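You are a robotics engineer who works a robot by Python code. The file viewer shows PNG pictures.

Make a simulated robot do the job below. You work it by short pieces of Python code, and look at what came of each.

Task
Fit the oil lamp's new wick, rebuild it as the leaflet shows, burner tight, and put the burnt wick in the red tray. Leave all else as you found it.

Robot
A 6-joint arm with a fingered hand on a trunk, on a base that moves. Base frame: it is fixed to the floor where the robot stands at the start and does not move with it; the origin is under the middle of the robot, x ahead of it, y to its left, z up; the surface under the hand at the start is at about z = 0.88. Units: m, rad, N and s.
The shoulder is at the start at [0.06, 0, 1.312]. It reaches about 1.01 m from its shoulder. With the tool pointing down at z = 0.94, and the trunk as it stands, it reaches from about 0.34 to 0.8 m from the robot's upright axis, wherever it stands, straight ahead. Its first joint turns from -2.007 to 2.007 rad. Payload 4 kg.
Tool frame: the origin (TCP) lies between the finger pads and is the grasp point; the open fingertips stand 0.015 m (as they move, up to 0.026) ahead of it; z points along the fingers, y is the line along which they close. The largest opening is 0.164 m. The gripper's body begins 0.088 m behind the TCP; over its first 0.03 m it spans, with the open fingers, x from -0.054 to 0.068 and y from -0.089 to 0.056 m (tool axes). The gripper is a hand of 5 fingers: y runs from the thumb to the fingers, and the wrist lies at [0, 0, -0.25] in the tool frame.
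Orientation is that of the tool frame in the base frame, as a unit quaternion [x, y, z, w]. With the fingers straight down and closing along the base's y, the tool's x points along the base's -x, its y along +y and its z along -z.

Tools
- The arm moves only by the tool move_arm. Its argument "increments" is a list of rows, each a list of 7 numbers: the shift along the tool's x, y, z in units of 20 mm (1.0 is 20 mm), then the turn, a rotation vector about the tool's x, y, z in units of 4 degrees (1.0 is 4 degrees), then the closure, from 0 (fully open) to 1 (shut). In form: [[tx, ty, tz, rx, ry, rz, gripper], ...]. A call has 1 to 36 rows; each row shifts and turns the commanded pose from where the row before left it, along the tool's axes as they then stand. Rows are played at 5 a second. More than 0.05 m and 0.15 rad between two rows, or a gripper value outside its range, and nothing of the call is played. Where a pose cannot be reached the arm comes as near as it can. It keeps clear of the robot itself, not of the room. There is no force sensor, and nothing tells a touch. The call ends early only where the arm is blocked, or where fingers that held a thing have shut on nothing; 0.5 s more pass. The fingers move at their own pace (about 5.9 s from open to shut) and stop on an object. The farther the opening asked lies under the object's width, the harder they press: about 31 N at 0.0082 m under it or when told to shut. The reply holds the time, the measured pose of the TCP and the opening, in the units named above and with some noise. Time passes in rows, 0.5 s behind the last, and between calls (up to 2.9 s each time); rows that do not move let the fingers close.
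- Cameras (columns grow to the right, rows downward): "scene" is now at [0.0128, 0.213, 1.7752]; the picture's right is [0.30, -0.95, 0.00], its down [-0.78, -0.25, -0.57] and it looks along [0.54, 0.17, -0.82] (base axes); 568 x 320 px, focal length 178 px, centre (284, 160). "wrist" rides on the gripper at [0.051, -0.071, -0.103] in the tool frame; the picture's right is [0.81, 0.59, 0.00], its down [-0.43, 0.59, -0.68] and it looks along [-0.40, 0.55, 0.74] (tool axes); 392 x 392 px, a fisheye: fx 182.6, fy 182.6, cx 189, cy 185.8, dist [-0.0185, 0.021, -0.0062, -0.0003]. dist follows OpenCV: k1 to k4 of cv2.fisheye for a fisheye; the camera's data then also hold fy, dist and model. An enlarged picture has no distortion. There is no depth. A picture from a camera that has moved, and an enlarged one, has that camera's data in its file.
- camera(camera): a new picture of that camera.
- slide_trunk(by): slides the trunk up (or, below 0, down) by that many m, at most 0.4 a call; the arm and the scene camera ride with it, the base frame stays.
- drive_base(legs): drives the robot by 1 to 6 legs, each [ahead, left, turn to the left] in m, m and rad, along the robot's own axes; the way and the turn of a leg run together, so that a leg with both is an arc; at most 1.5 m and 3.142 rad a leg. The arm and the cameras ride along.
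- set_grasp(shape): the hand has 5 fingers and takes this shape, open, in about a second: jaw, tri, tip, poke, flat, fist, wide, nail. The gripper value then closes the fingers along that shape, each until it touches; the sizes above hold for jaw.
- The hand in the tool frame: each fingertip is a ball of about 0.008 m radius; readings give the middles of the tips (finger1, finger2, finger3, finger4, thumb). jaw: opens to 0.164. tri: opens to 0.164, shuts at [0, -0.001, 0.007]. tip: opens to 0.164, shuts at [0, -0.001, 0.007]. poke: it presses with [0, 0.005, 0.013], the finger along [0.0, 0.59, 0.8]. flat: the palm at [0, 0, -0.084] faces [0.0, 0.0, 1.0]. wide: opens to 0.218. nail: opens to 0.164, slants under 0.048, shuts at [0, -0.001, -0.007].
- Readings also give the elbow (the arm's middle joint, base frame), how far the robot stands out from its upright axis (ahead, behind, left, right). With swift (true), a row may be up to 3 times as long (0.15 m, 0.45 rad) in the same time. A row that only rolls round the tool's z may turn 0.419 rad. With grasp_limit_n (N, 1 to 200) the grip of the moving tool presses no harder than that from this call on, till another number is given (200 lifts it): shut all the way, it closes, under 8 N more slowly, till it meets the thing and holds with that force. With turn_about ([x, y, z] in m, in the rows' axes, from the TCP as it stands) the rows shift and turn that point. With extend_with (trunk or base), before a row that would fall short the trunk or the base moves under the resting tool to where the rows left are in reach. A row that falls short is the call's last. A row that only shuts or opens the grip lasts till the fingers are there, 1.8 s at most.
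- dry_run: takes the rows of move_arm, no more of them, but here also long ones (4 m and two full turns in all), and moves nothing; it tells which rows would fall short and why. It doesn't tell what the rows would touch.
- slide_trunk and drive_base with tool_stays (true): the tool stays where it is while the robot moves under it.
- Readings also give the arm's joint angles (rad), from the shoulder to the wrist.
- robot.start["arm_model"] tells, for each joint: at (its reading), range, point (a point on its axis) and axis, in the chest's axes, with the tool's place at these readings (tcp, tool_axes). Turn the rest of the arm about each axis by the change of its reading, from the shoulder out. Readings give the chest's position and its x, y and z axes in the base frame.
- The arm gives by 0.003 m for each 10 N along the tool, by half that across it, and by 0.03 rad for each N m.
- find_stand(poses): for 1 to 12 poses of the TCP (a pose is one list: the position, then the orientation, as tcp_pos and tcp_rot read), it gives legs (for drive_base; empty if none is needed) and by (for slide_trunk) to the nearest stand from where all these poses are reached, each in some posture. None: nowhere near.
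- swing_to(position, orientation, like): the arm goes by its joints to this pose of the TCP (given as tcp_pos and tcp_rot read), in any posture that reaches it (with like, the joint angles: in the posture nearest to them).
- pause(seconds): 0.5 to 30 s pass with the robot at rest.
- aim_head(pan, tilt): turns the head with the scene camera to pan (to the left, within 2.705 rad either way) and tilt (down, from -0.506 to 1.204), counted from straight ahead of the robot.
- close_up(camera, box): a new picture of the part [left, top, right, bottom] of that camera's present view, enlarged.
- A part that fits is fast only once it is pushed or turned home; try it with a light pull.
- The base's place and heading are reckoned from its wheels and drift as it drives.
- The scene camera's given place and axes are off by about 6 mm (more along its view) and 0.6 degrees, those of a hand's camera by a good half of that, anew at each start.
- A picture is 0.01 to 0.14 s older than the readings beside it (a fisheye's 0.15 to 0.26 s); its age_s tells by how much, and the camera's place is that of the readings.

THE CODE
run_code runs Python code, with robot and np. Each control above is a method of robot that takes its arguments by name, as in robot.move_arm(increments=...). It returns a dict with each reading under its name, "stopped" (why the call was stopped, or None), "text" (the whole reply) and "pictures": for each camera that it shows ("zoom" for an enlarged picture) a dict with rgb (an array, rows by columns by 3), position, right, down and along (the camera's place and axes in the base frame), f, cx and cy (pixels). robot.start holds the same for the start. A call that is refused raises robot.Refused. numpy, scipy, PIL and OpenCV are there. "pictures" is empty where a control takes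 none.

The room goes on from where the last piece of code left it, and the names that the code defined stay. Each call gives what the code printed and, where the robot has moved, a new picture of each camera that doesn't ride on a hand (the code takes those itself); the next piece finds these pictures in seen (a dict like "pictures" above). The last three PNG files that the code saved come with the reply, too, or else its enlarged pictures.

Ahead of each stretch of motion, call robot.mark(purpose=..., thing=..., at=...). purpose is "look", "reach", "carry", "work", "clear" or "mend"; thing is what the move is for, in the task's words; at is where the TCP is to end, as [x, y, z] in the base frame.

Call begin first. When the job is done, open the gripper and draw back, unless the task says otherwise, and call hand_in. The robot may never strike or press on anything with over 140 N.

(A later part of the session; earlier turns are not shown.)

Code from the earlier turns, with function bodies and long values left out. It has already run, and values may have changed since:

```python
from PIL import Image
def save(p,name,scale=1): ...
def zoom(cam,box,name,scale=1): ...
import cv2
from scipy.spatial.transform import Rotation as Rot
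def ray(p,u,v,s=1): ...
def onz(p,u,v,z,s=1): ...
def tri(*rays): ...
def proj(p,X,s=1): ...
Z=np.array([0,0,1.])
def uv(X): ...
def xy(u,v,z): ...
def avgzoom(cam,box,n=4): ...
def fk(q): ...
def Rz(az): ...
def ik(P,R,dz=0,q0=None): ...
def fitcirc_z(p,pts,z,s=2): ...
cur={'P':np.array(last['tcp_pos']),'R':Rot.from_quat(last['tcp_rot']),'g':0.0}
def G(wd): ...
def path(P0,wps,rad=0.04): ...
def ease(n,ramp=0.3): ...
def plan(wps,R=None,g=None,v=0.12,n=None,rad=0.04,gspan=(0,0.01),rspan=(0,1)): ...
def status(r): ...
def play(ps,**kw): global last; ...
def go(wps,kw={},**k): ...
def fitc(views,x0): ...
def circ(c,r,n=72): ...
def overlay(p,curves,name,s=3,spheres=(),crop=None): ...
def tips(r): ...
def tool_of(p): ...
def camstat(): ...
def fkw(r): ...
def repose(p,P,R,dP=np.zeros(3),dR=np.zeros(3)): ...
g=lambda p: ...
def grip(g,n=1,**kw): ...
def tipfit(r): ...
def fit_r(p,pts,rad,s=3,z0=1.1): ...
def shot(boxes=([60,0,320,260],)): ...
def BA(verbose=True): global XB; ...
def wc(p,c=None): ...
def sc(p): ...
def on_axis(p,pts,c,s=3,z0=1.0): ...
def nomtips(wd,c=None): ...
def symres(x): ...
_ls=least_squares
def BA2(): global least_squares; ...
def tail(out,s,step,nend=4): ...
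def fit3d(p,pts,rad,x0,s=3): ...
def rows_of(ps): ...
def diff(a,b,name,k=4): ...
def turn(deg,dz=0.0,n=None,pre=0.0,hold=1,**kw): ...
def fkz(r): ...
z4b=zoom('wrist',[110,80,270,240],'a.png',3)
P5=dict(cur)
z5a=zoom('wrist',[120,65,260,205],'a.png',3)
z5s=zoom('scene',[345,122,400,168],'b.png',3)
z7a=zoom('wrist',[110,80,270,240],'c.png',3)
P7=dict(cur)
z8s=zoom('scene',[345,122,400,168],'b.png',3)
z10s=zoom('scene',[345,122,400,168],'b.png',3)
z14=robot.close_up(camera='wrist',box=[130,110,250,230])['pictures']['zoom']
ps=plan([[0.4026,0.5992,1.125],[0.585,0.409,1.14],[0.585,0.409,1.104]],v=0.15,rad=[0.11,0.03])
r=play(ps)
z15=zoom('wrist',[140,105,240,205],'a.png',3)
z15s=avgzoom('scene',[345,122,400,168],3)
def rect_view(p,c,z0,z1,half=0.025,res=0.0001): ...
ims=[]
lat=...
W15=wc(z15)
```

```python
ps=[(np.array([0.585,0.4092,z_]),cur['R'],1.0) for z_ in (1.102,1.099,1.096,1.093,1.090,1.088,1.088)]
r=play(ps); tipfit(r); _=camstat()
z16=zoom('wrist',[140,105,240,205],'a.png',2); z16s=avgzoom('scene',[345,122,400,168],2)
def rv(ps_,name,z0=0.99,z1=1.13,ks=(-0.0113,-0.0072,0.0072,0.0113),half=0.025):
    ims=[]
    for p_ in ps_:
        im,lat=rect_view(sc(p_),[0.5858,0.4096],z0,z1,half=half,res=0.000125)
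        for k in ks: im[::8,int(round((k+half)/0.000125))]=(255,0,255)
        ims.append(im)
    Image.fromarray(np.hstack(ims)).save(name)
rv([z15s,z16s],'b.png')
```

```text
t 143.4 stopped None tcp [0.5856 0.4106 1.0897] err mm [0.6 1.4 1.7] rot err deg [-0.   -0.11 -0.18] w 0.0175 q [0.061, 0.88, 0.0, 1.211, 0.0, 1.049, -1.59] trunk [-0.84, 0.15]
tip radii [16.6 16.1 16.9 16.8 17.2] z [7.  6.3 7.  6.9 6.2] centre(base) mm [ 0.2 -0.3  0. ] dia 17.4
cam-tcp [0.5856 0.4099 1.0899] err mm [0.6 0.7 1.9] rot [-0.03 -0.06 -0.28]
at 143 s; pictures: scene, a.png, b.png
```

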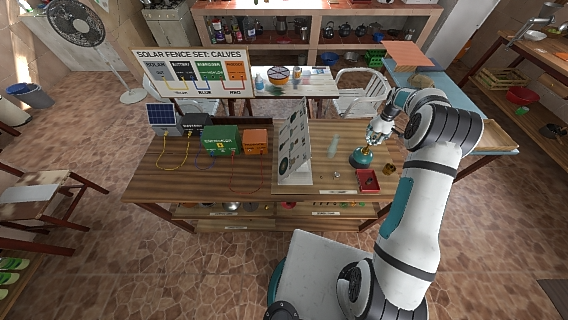

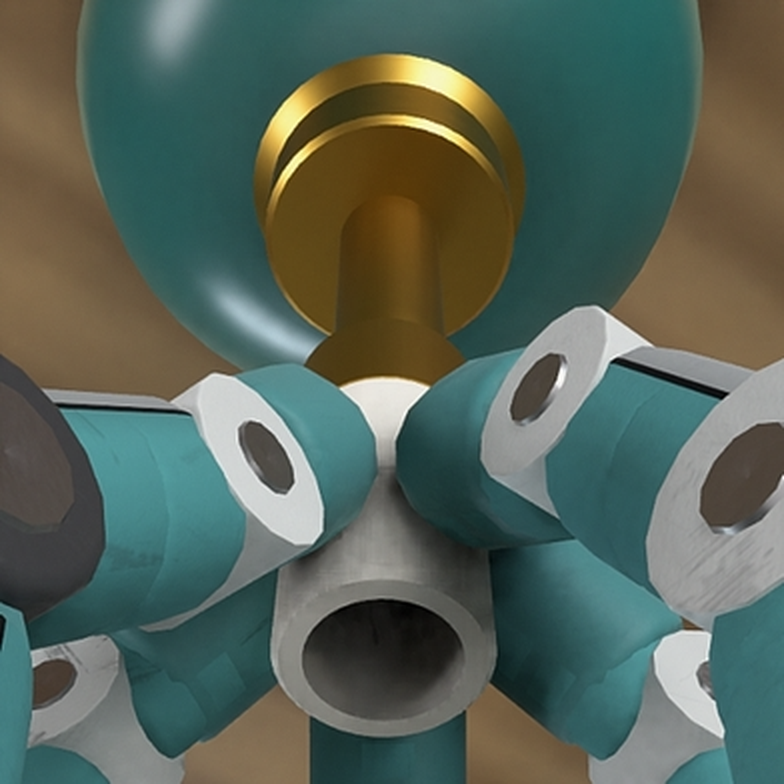

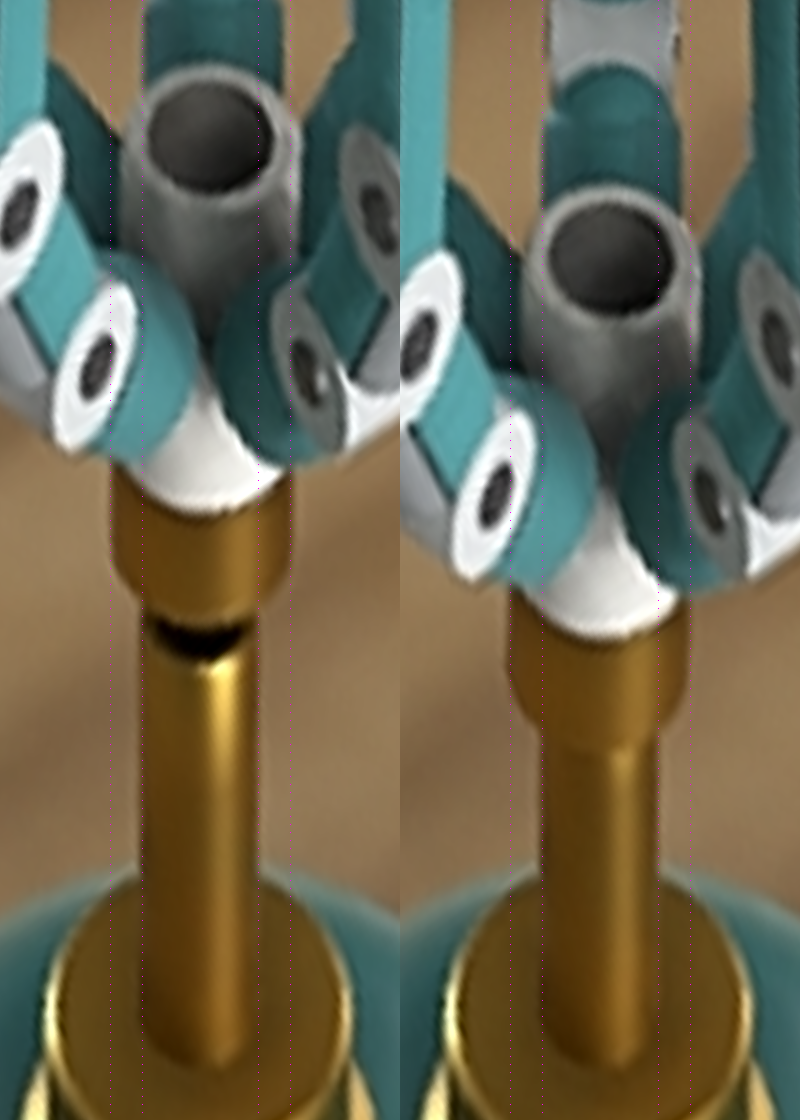

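```python
robot.mark(purpose='work',thing='new wick',at=[0.5851,0.4099,1.043])
ps=plan([[0.5851,0.4099,1.047]],n=8)+[(np.array([0.5851,0.4099,z_]),cur['R'],1.0) for z_ in (1.0445,1.042,1.041,1.041)]
r=play(ps); tipfit(r); _=camstat(); P17=dict(cur)
z17=zoom('wrist',[130,110,250,230],'a.png',3); z17s=avgzoom('scene',[345,122,400,168],2); rv([z8s,z17s],'b.png',0.97,1.09)
```

```text
t 145.9 stopped None tcp [0.5855 0.4123 1.0449] err mm [0.4 2.4 3.9] rot err deg [-0.   -0.23 -0.29] w 0.0178 q [0.059, 0.942, 0.0, 1.215, 0.0, 0.979, -1.588] trunk [-0.84, 0.15]
tip radii [16.2 16.1 16.9 17.7 15.7] z [6.4 6.3 7.  7.  5.1] centre(base) mm [0.8 0.2 0. ] dia 17.1
cam-tcp [0.5839 0.4123 1.0472] err mm [-1.2  2.4  6.2] rot [-0.03 -0.4  -0.33]
at 146 s; pictures: scene, a.png, b.png
```

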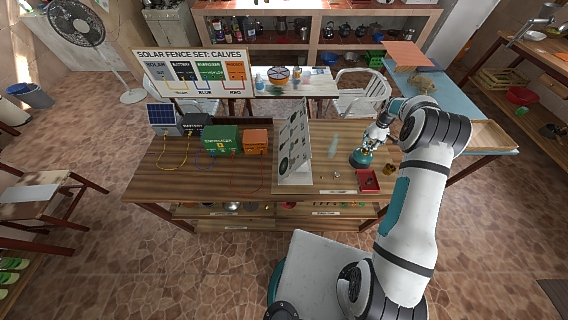

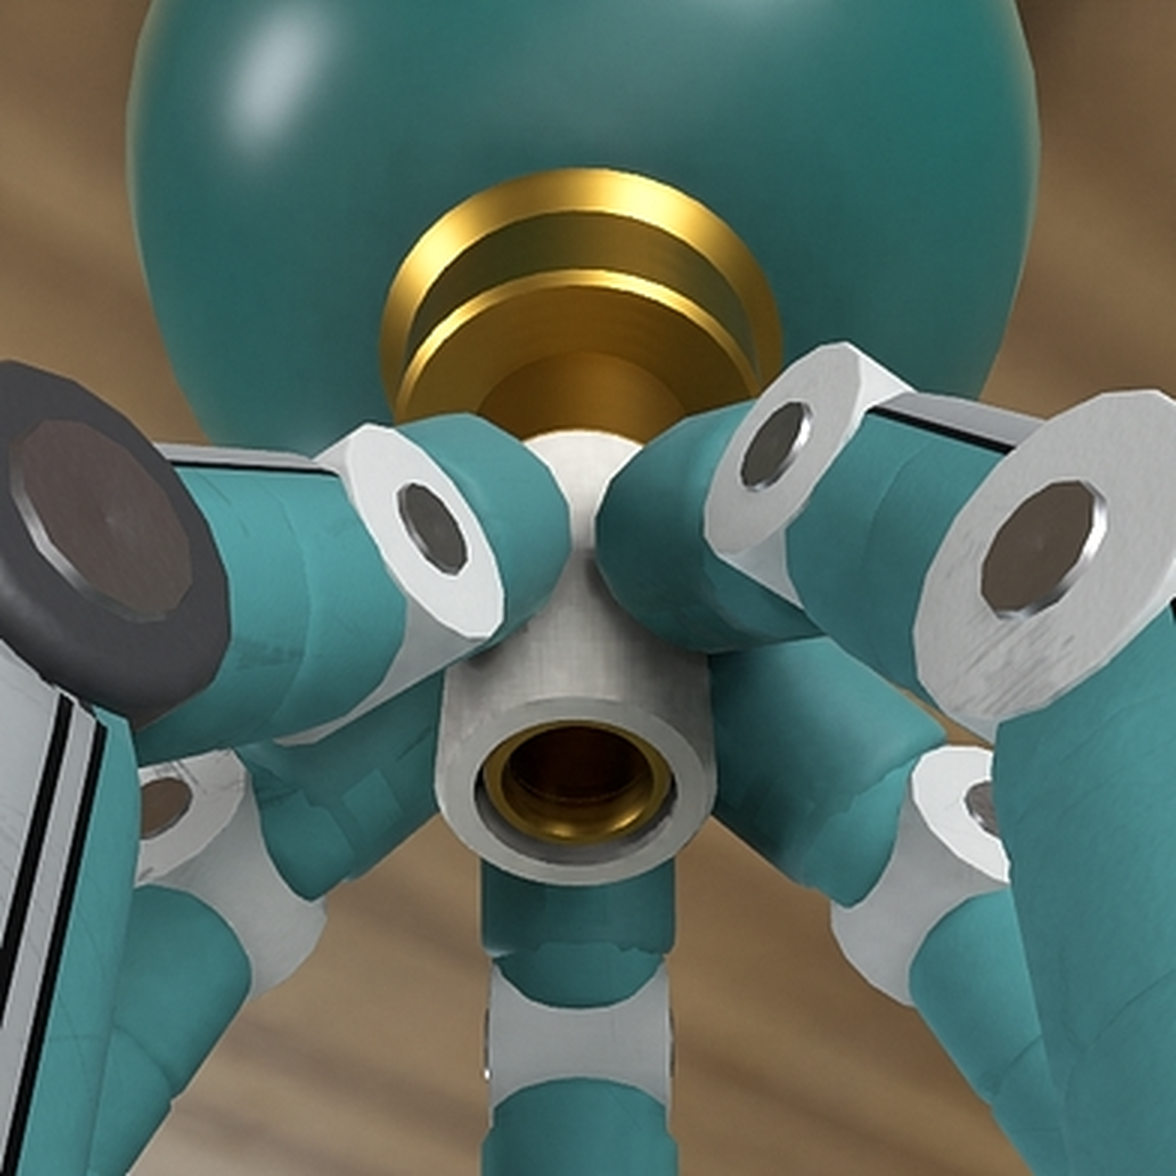

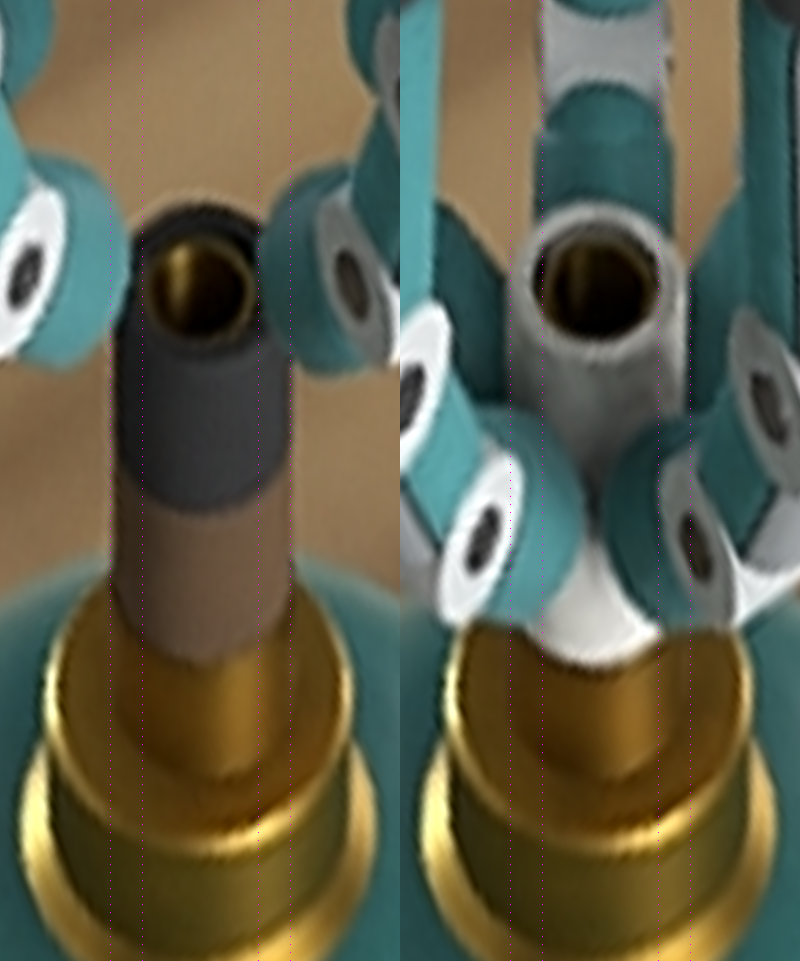

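```python
robot.mark(purpose='clear',thing='new wick',at=[0.5851,0.4099,1.1])
r=play([(np.array([0.5851,0.4099,1.0445]),cur['R'],1.0),(np.array([0.5851,0.4099,1.0445]),cur['R'],G(0.042))])
B2=np.array([0.5594,0.2537])
robot.mark(purpose='reach',thing='burner',at=[*B2,0.939])
ps=plan([[0.5851,0.4099,1.115],[*B2,1.11],[*B2,0.975]],R=Rz(285),g=G(0.08),gspan=(0.1,0.6),rspan=(0.1,0.85),v=0.14,rad=[0.03,0.06]); ps.append(ps[-1])
r=play(ps); _=camstat(); P18=dict(cur)
z18=robot.close_up(camera='wrist',box=[110,80,270,240])['pictures']['zoom']
overlay(wc(z18),[circ([*B2,0.9412],0.03),circ([*B2,0.9484],0.0139,40)],'a.png',3)
z18s=avgzoom('scene',[345,122,400,168],2); save(z18s,'b.png',3)
```

```text
t 147.4 stopped None tcp [0.5847 0.411  1.0437] err mm [-0.4  1.1 -0.8] rot err deg [-0.   -0.11 -0.29] w 0.0419 q [0.061, 0.941, 0.0, 1.218, 0.0, 0.977, -1.59] trunk [-0.84, 0.15]
t 150.8 stopped None tcp [0.5606 0.255  0.975 ] err mm [1.2 1.3 0. ] rot err deg [ 0.    0.   -0.12] w 0.0798 q [0.297, 1.063, 0.0, 1.187, 0.002, 0.888, -2.735] trunk [-0.84, 0.15]
cam-tcp [0.5601 0.2545 0.9758] err mm [0.7 0.8 0.8] rot [ 0.05 -0.21 -0.1 ]
at 151 s; pictures: scene, a.png, b.png
```

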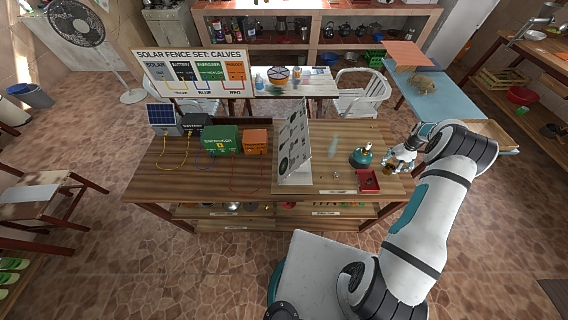

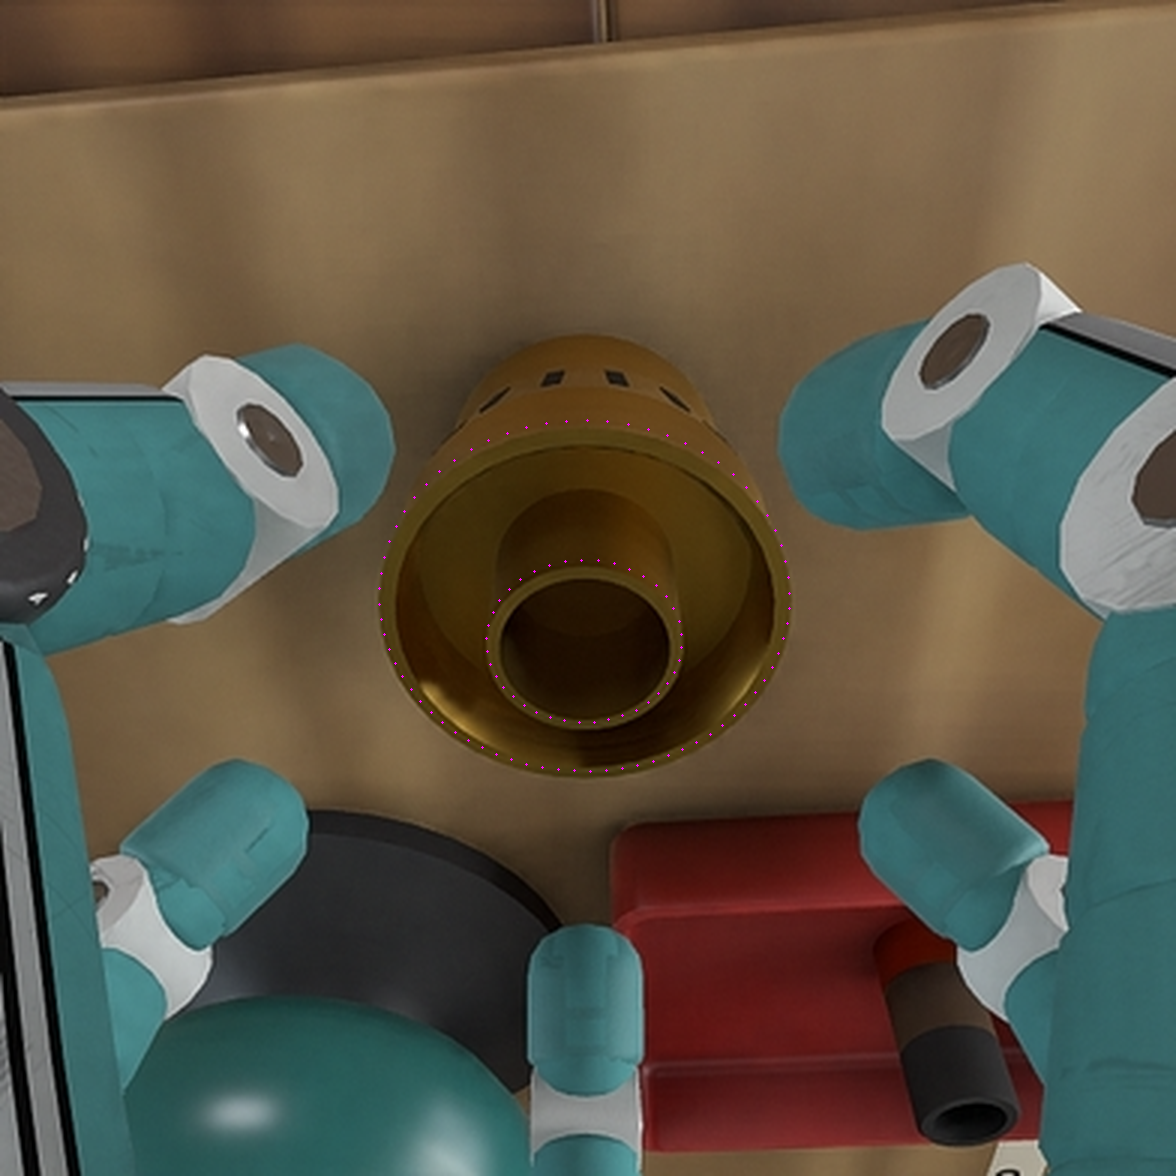

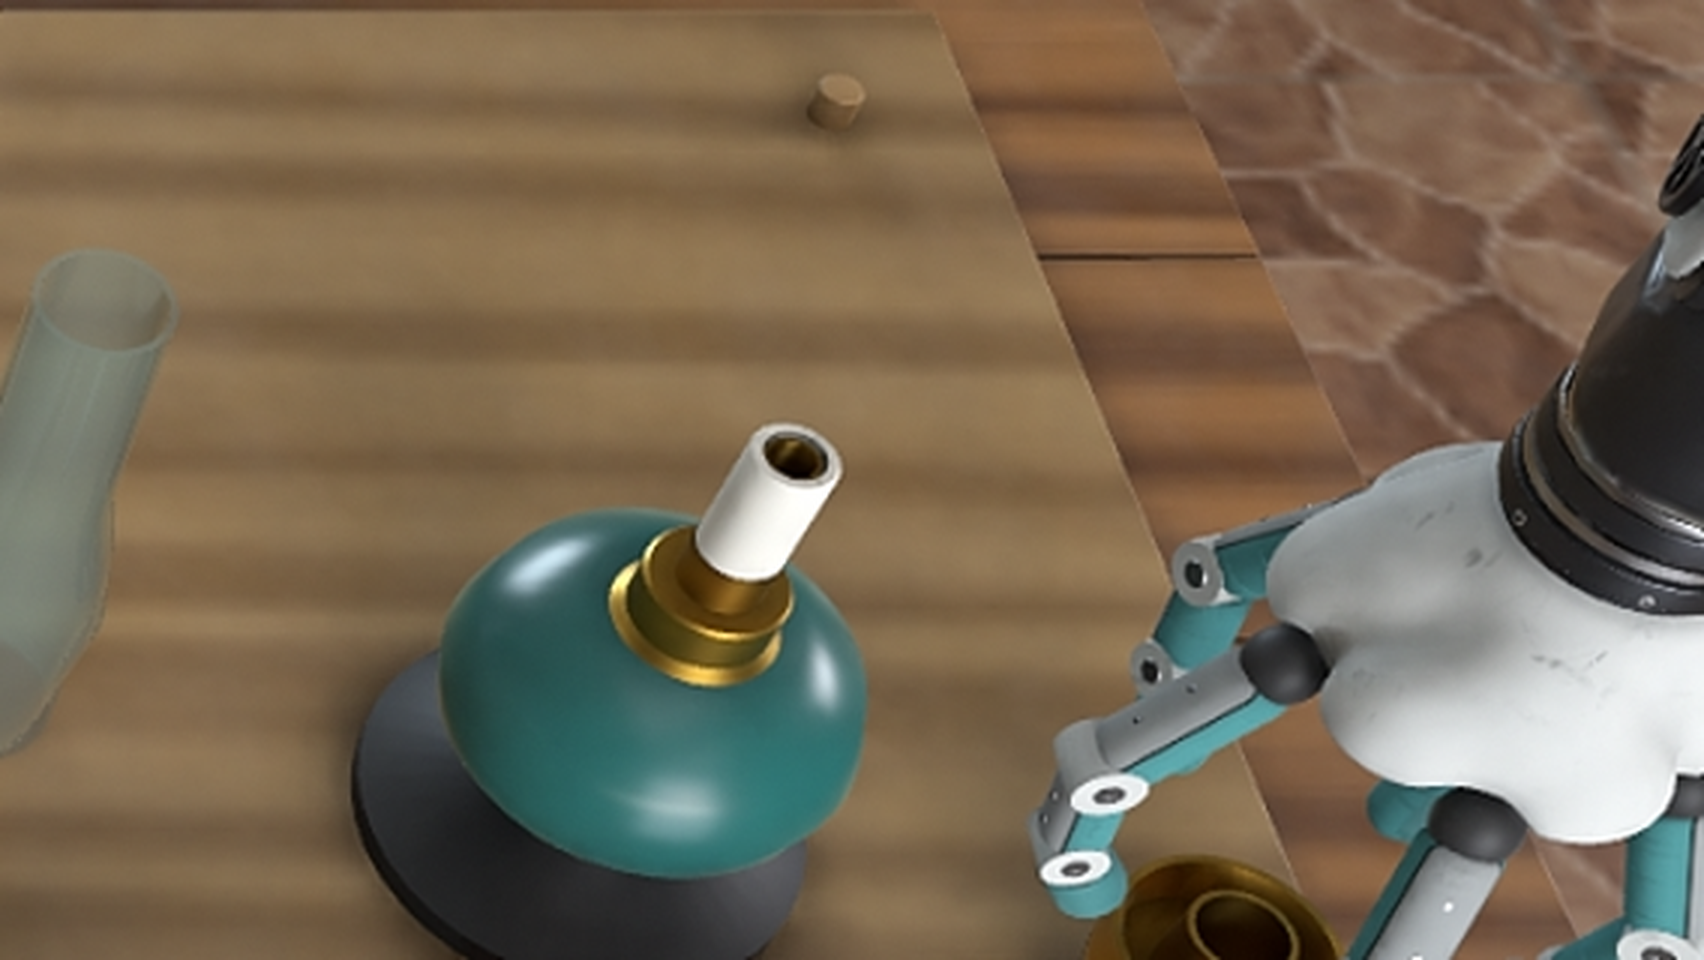

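```python
ps=plan([[0.5592,0.2544,0.9392]],g=G(0.07),n=6)
r=play(ps)
z19=zoom('wrist',[110,80,270,240],'a.png',3)
r=grip(1.0,1,grasp_limit_n=30); tipfit(r)
z20=zoom('wrist',[110,80,270,240],'b.png',3)
```

```text
t 152.5 stopped None tcp [0.5581 0.2555 0.9404] err mm [-1.1  1.1  1.2] rot err deg [ 0.    0.   -0.12] w 0.0689 q [0.297, 1.126, 0.0, 1.164, 0.002, 0.845, -2.737] trunk [-0.84, 0.15]
t 154.1 stopped None tcp [0.558  0.2555 0.9402] err mm [-1.2  1.1  1. ] rot err deg [ 0.    0.   -0.12] w 0.0518 q [0.297, 1.126, 0.0, 1.166, 0.002, 0.845, -2.737] trunk [-0.84, 0.15]
tip radii [29.9 33.4 34.8 35.2 32.3] z [5.2 5.7 6.4 6.2 6.3] centre(base) mm [0.6 2.5 0. ] dia 50.3
at 154 s; pictures: scene, a.png, b.png
```

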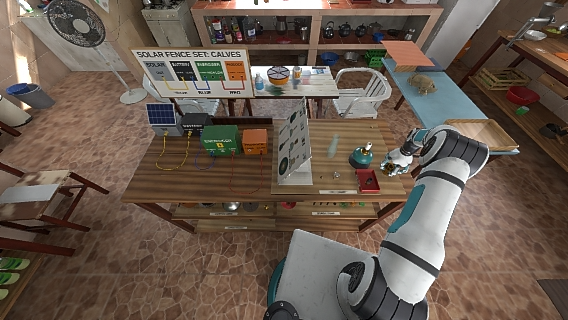

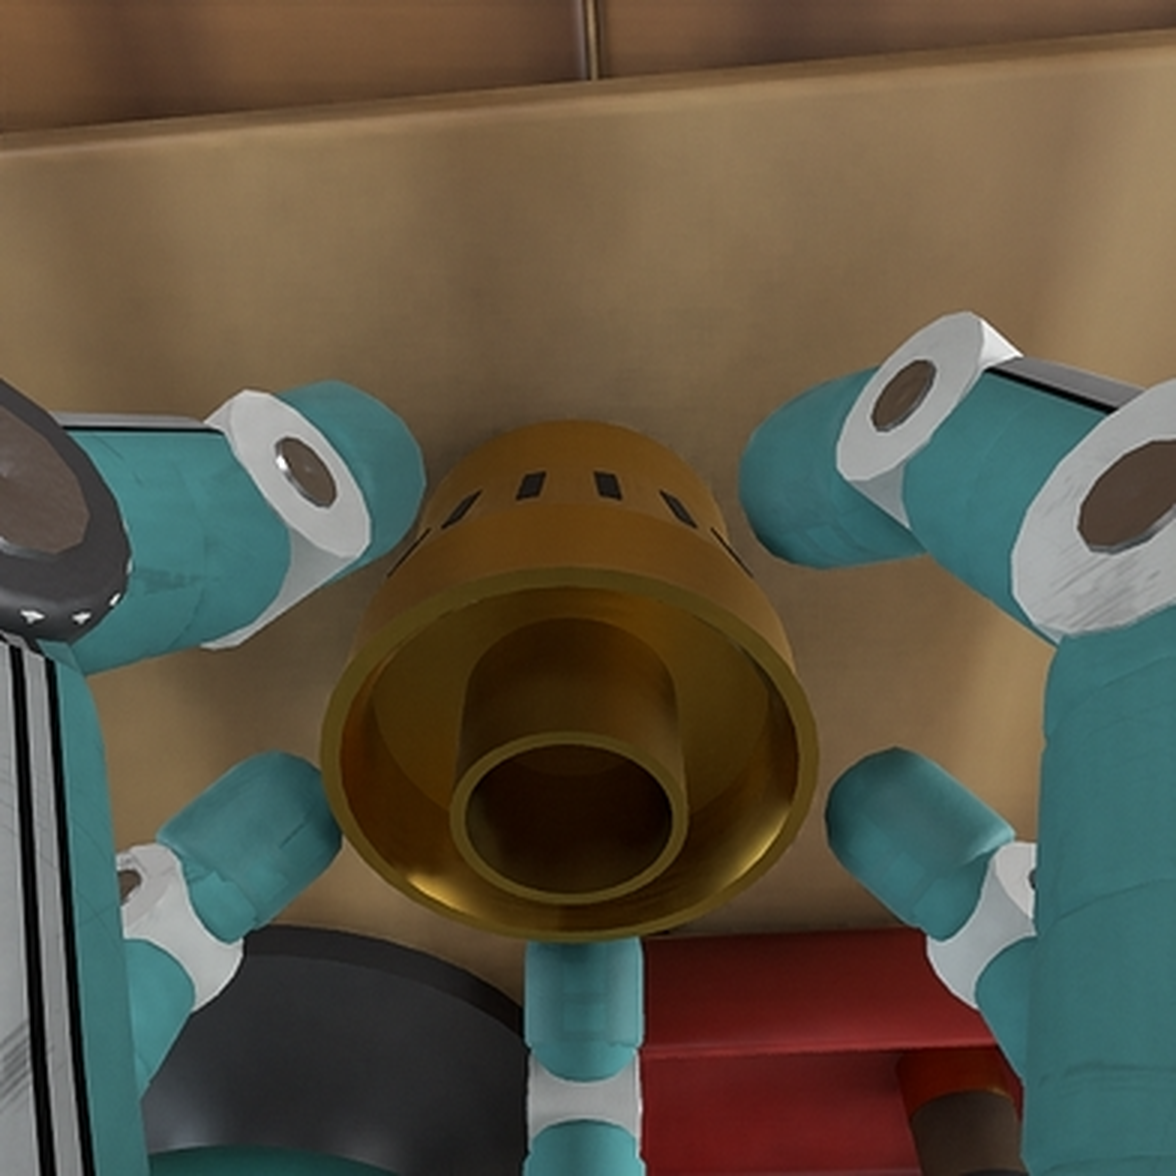

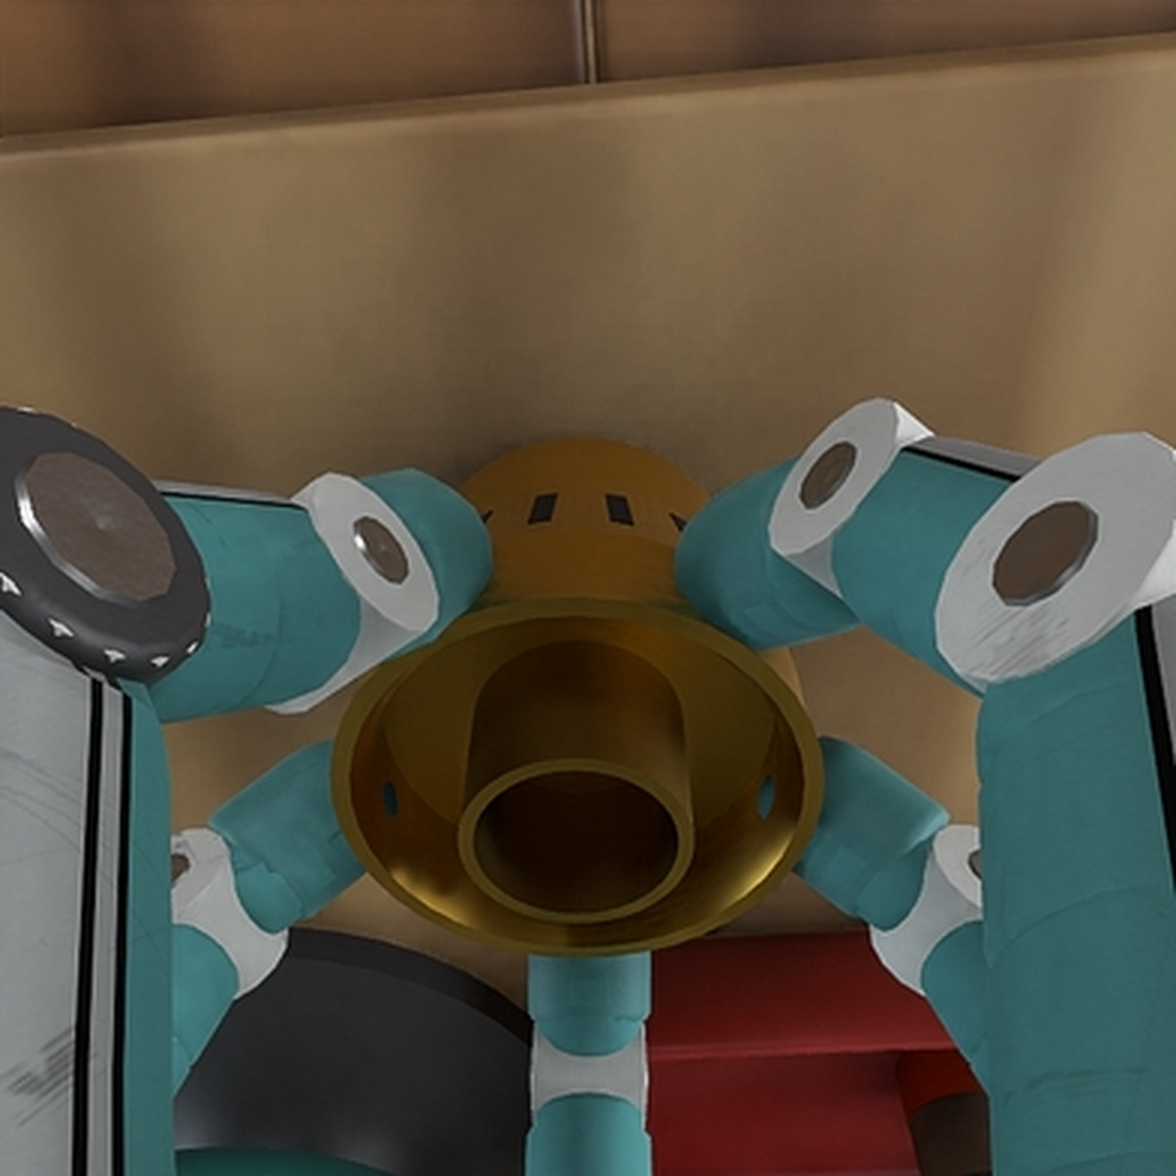

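```python
robot.mark(purpose='carry',thing='burner',at=[0.5857,0.408,1.047])
ps=plan([[0.5592,0.2544,1.135],[0.5857,0.4078,1.145],[0.5857,0.4078,1.118]],R=Rz(303),rspan=(0.15,0.85),v=0.14,rad=[0.07,0.025]); ps.append(ps[-1])
r=play(ps); tipfit(r); _=camstat(); P21=dict(cur)
z21=avgzoom('wrist',[120,80,260,220],3); save(z21,'a.png',3); z21s=avgzoom('scene',[345,122,400,168],3); save(z21s,'b.png',3)
```

```text
t 157.7 stopped None tcp [0.5864 0.4091 1.1198] err mm [0.7 1.3 1.8] rot err deg [ 0.06 -0.09 -0.29] w 0.0518 q [0.065, 0.838, 0.0, 1.204, 0.003, 1.096, -2.817] trunk [-0.84, 0.15]
tip radii [30.7 33.4 34.8 35.2 32.3] z [5.5 5.7 6.4 6.2 6.3] centre(base) mm [-0.2  2.2  0. ] dia 50.6
cam-tcp [0.5852 0.4091 1.119 ] err mm [-0.5  1.3  1. ] rot [ 0.17 -0.2  -0.23]
at 158 s; pictures: scene, a.png, b.png
```

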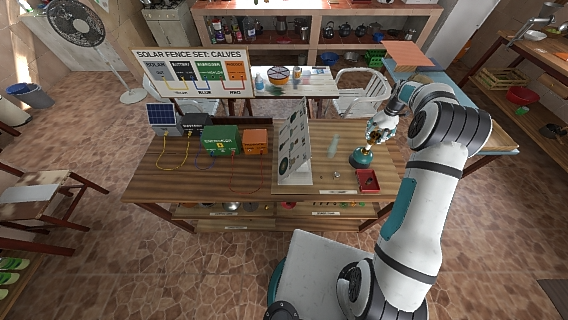

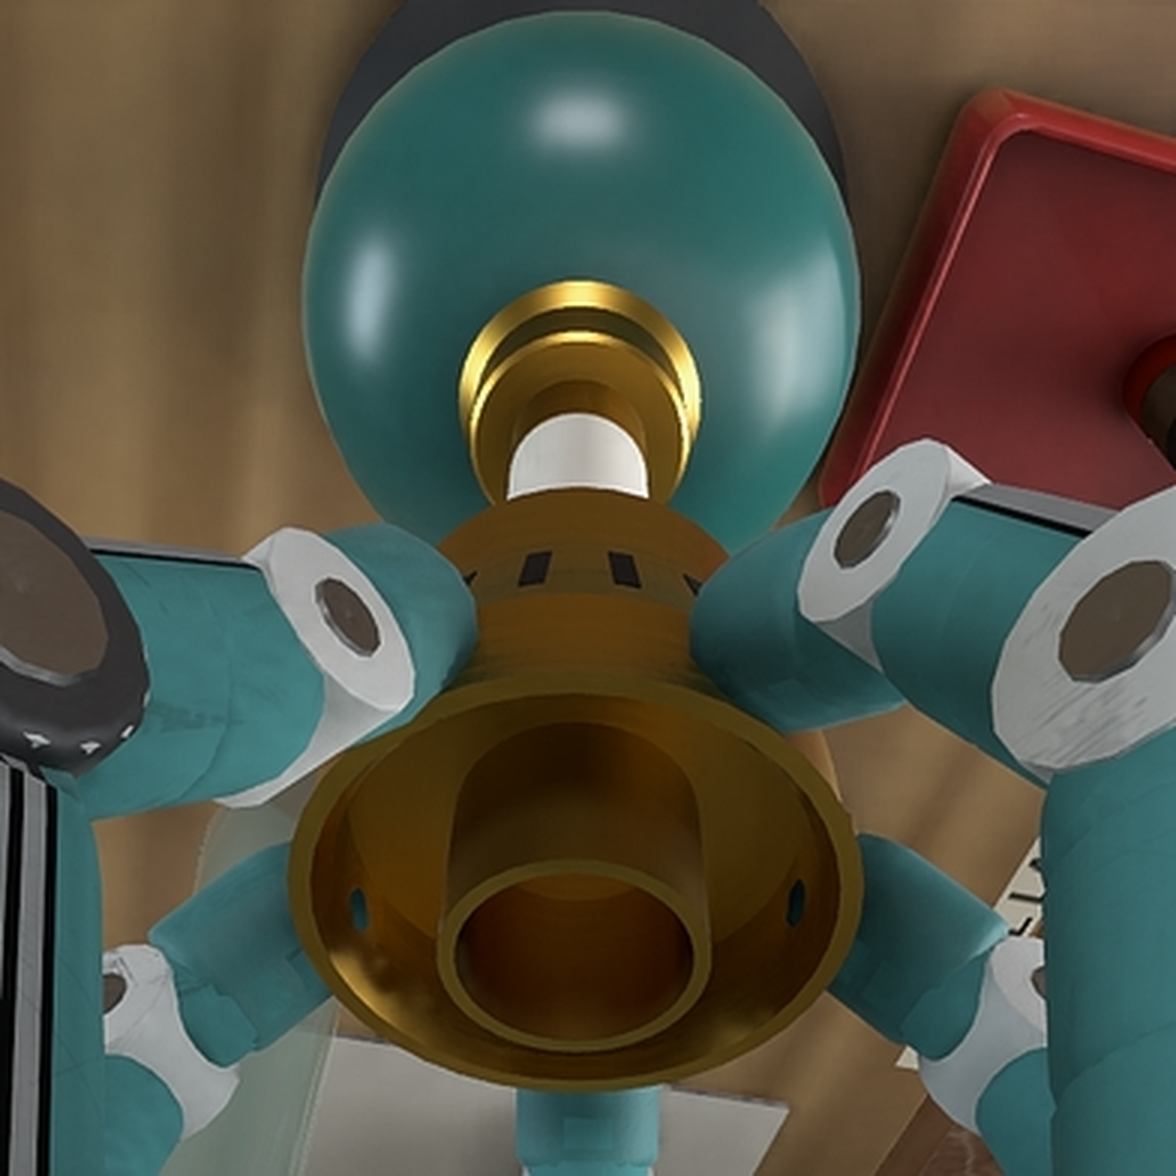

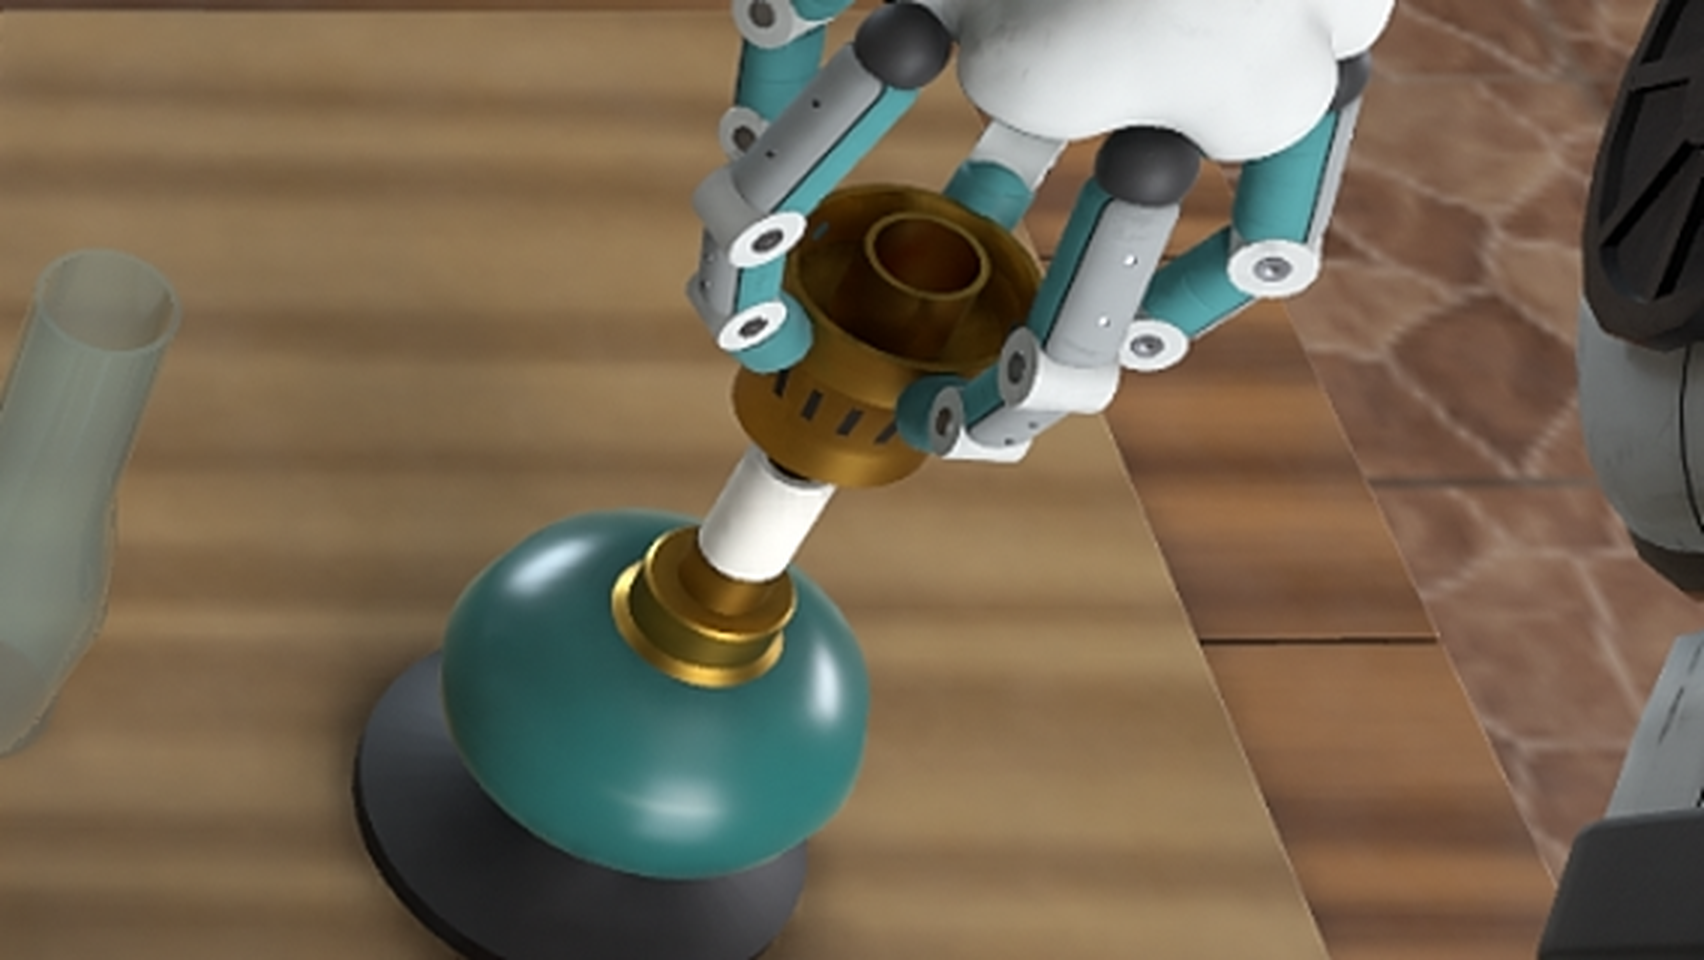

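```python
from scipy.ndimage import map_coordinates, gaussian_filter
def projv(p,X):
    d=X-p['position'];z=d@p['along'];return np.c_[p['cx']+p['f']*(d@p['right'])/z,p['cy']+p['f']*(d@p['down'])/z]
def model_pts(x,model,az,dt=0):
    Rm=Rot.from_rotvec([-x[4],x[3],0]);out=[]
    for dz,r_,arcs in model:
        t=np.radians(az+np.concatenate([np.arange(a,b+.1,6) for a,b in arcs]))+dt
        out.append(x[:3]+Rm.apply(np.c_[r_*np.cos(t),r_*np.sin(t),0*t+dz]))
    return np.vstack(out)
def edges(p,x,model,az,rng):
    im=[gaussian_filter(np.sqrt(p['rgb'][...,k].astype(float)),0.6) for k in range(3)]
    u=projv(p,model_pts(x,model,az));t=projv(p,model_pts(x,model,az,0.01))-u;n=np.c_[t[:,1],-t[:,0]];n/=np.linalg.norm(n,axis=1)[:,None]
    s=np.arange(-rng,rng+.01,0.1);Q=u[:,None]+s[None,:,None]*n[:,None]
    g=sum((map_coordinates(c,[Q[...,1]+.5*n[:,None,1],Q[...,0]+.5*n[:,None,0]],order=3,mode='nearest')-map_coordinates(c,[Q[...,1]-.5*n[:,None,1],Q[...,0]-.5*n[:,None,0]],order=3,mode='nearest'))**2 for c in im)
    k=g.argmax(1);ok=(k>0)&(k<len(s)-1);return u+s[k][:,None]*n,n,ok
def efit(p,x0,model,az,free=(0,1,2,3,4),rngs=(2.5,2,1.5,1.2)):
    x=np.array(x0,float);free=list(free)
    for rng in rngs:
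        q,n,ok=edges(p,x,model,az,rng)
        def f(y): z=x.copy();z[free]=y;return (((projv(p,model_pts(z,model,az))-q)*n).sum(1))[ok]
        s=_ls(f,x[free],x_scale=np.array([.001,.001,.001,.02,.02])[free],loss='cauchy',f_scale=0.3);x[free]=s.x
    return x,round(float(np.median(np.abs(s.fun))),2),round(ok.mean(),2)
ALL=[(0,354)]
BM=[(0,0.03,[(-15,15),(65,295)]),(0,0.0276,[(-30,30),(60,300)]),(0.0072,0.0139,ALL),(0.0072,0.0122,ALL),(-0.0152,0.0139,[(-60,60)]),(-0.049,0.0238,[(-35,35)])]
def show(x,c): print('off mm',((x[0][:3]-c['P'])*1000).round(2),'tilt deg',np.degrees(x[0][3:]).round(2),x[1:])
c4={'P':np.array([0.5854,0.4092,1.0465]),'R':Rz(-15)}
def ini(p,pts): return np.r_[fit_r(p,pts,0.03,3,p['position'][2]-0.1)[0],0,0]
q=wc(z4b,c4);show(efit(q,ini(q,[(338,758),(585,571),(832,758),(585,943)]),BM,-15),c4)
q=wc(z7a,P7);show(efit(q,ini(q,[(343,752),(588,566),(834,752),(588,937)]),BM,190),P7)
q=wc(z5a,P5);show(efit(q,ini(q,[(313,985),(588,779),(865,985)]),BM,135),P5)
q=wc(z21);xb=efit(q,ini(q,[(289,880),(576,674),(864,880),(576,1092)]),BM,303,rngs=(3,2.5,2,1.5,1.2));show(xb,cur)
LM=[(0,0.0192,[(-75,75)]),(-0.0155,0.0224,[(-80,80)])]
xl=efit(q,np.r_[fitcirc_z(q,[(469,440),(580,330),(691,440)],1.0033,3)[0][:2],1.0033,0,0],LM,303,free=(0,1));show(xl,cur)
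overlay(q,[model_pts(xb[0],BM,303),model_pts(xl[0],LM,303)],'a.png',3)
rv([z5s,z21s],'b.png',0.98,1.16,ks=(-0.03,-0.0238,-0.0139,0.0139,0.0238,0.03,-0.0107,0.0107),half=0.04)
```

```text
off mm [-0.15  0.01  2.97] tilt deg [-0.01 -0.14] (0.17, np.float64(0.97))
off mm [0.17 0.53 1.66] tilt deg [-0.18 -0.04] (0.15, np.float64(0.95))
off mm [0.42 0.22 3.3 ] tilt deg [0.07 0.17] (0.18, np.float64(0.9))
off mm [-0.32  2.3   4.27] tilt deg [0.13 0.62] (0.18, np.float64(0.93))
off mm [  -0.14    2.08 -114.7 ] tilt deg [0. 0.] (0.11, np.float64(0.98))
at 158 s; pictures: a.png, b.png
```

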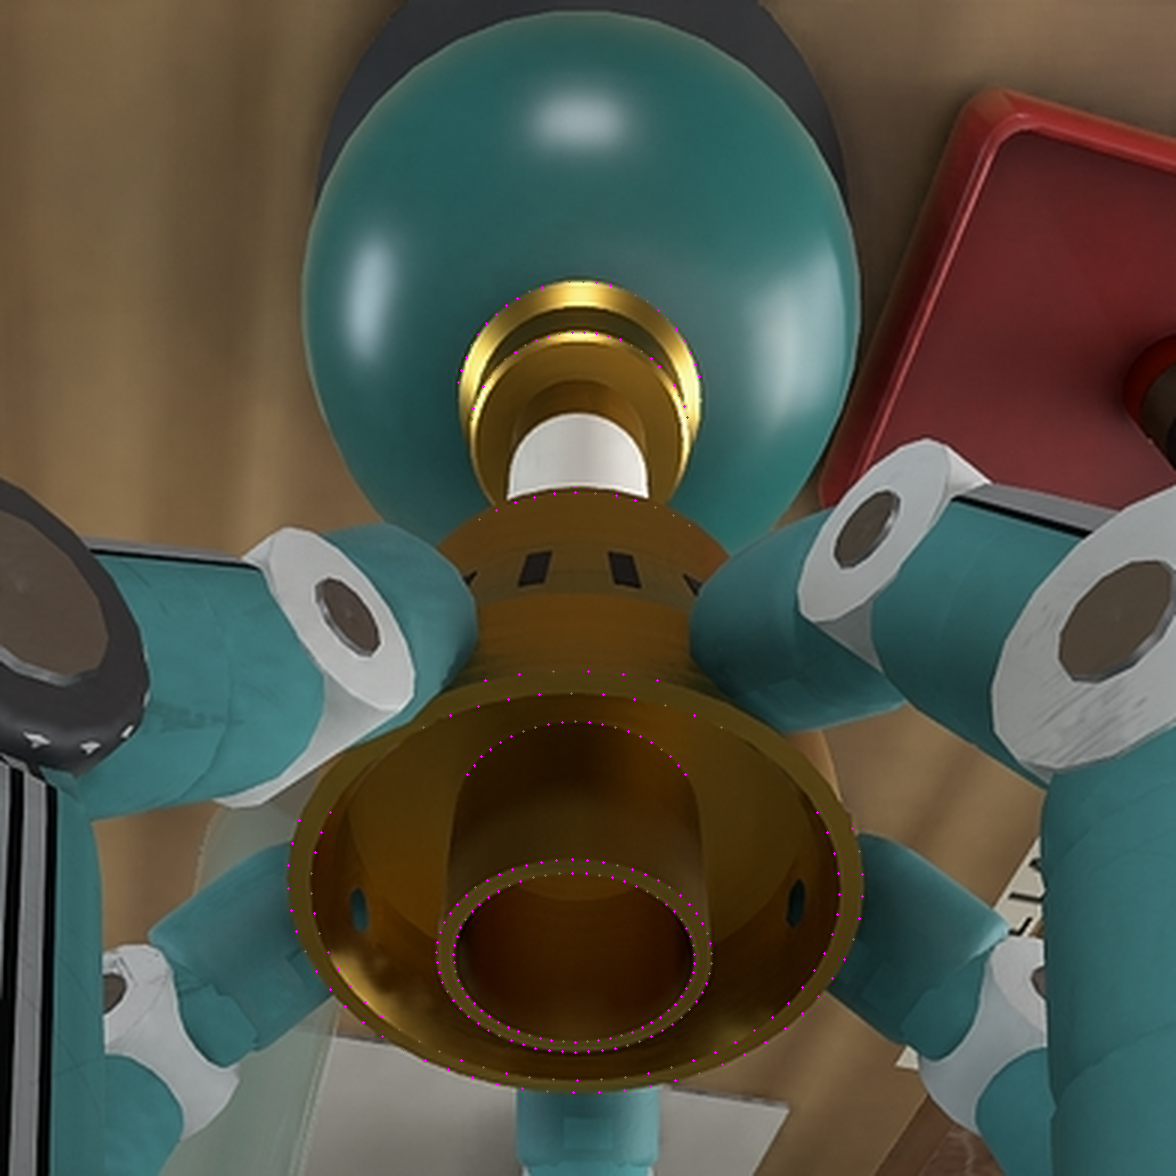

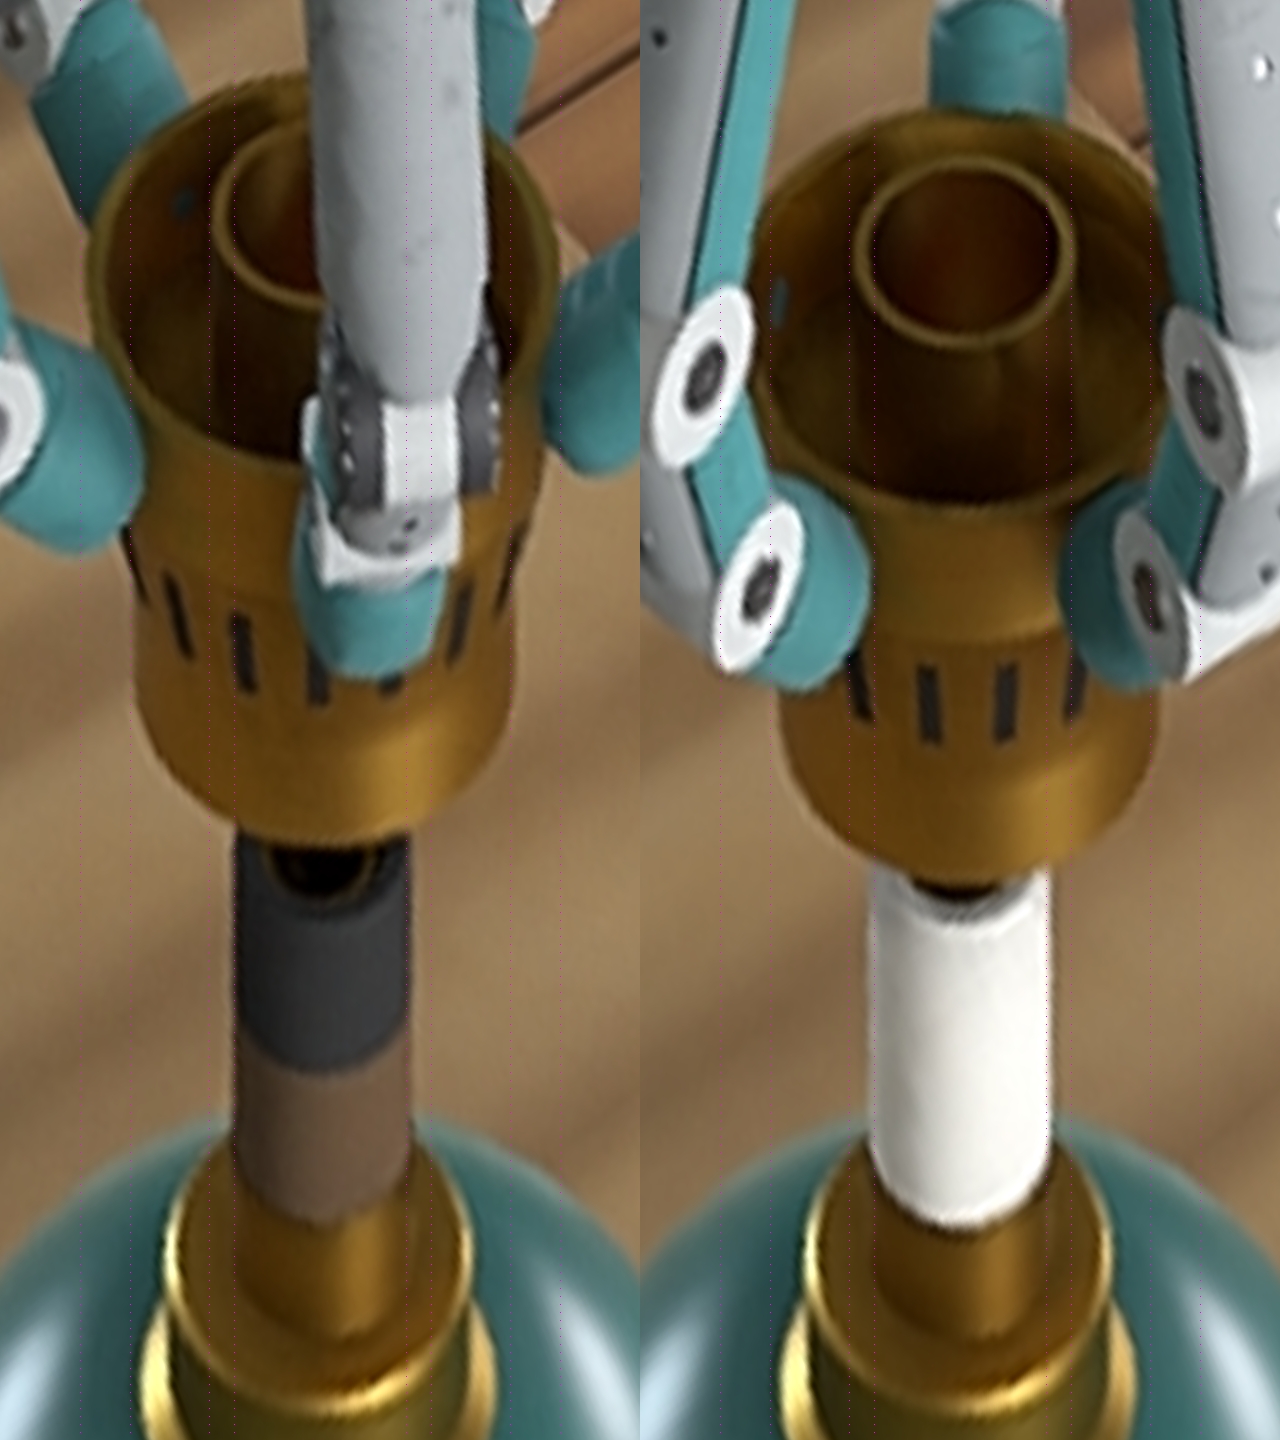

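```python
ps=plan([[0.586,0.4087,1.112],[0.586,0.4087,1.062]],n=10,rad=0.004); ps.append(ps[-1])
r=play(ps); tipfit(r)
def bfit(az,name=None):
    z=avgzoom('wrist',[120,80,260,220],2); q=wc(z)
    x0=np.r_[cur['P']+cur['R'].apply(BOFF[0]),0,0]
    xb=efit(q,x0,BM,az,rngs=(3,2.5,2,1.5,1.2));show(xb,cur);BOFF[0]=cur['R'].inv().apply(xb[0][:3]-cur['P'])
    if name: overlay(q,[model_pts(xb[0],BM,az)],name,3)
    return q,xb[0]
BOFF=[P21['R'].inv().apply(xb[0][:3]-P21['P'])]
q,xb_=bfit(303,'a.png')
xl=efit(q,np.r_[0.5856,0.41,1.0033,0,0],[(0,0.0192,[(-40,40)]),(-0.0155,0.0224,[(-70,70)])],303,free=(0,1),rngs=(4,3,2,1.5));show(xl,cur)
z22s=avgzoom('scene',[345,122,400,168],2); rv([z22s],'b.png',0.96,1.1,ks=(-0.0238,-0.0139,0.0139,0.0238),half=0.04)
```

```text
t 160.0 stopped None tcp [0.5865 0.4096 1.0627] err mm [0.5 0.9 0.7] rot err deg [ 0.06 -0.09 -0.29] w 0.0519 q [0.063, 0.916, 0.0, 1.211, 0.003, 1.009, -2.813] trunk [-0.84, 0.15]
tip radii [30.7 33.4 36.1 35.2 32.3] z [5.5 5.7 5.2 6.2 6.3] centre(base) mm [-0.5  2.7  0. ] dia 51.2
off mm [-0.33  2.32  4.27] tilt deg [0.12 0.58] (0.18, np.float64(0.94))
off mm [ -0.5    1.14 -58.7 ] tilt deg [0. 0.] (0.15, np.float64(1.0))
at 160 s; pictures: scene, a.png, b.png
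```

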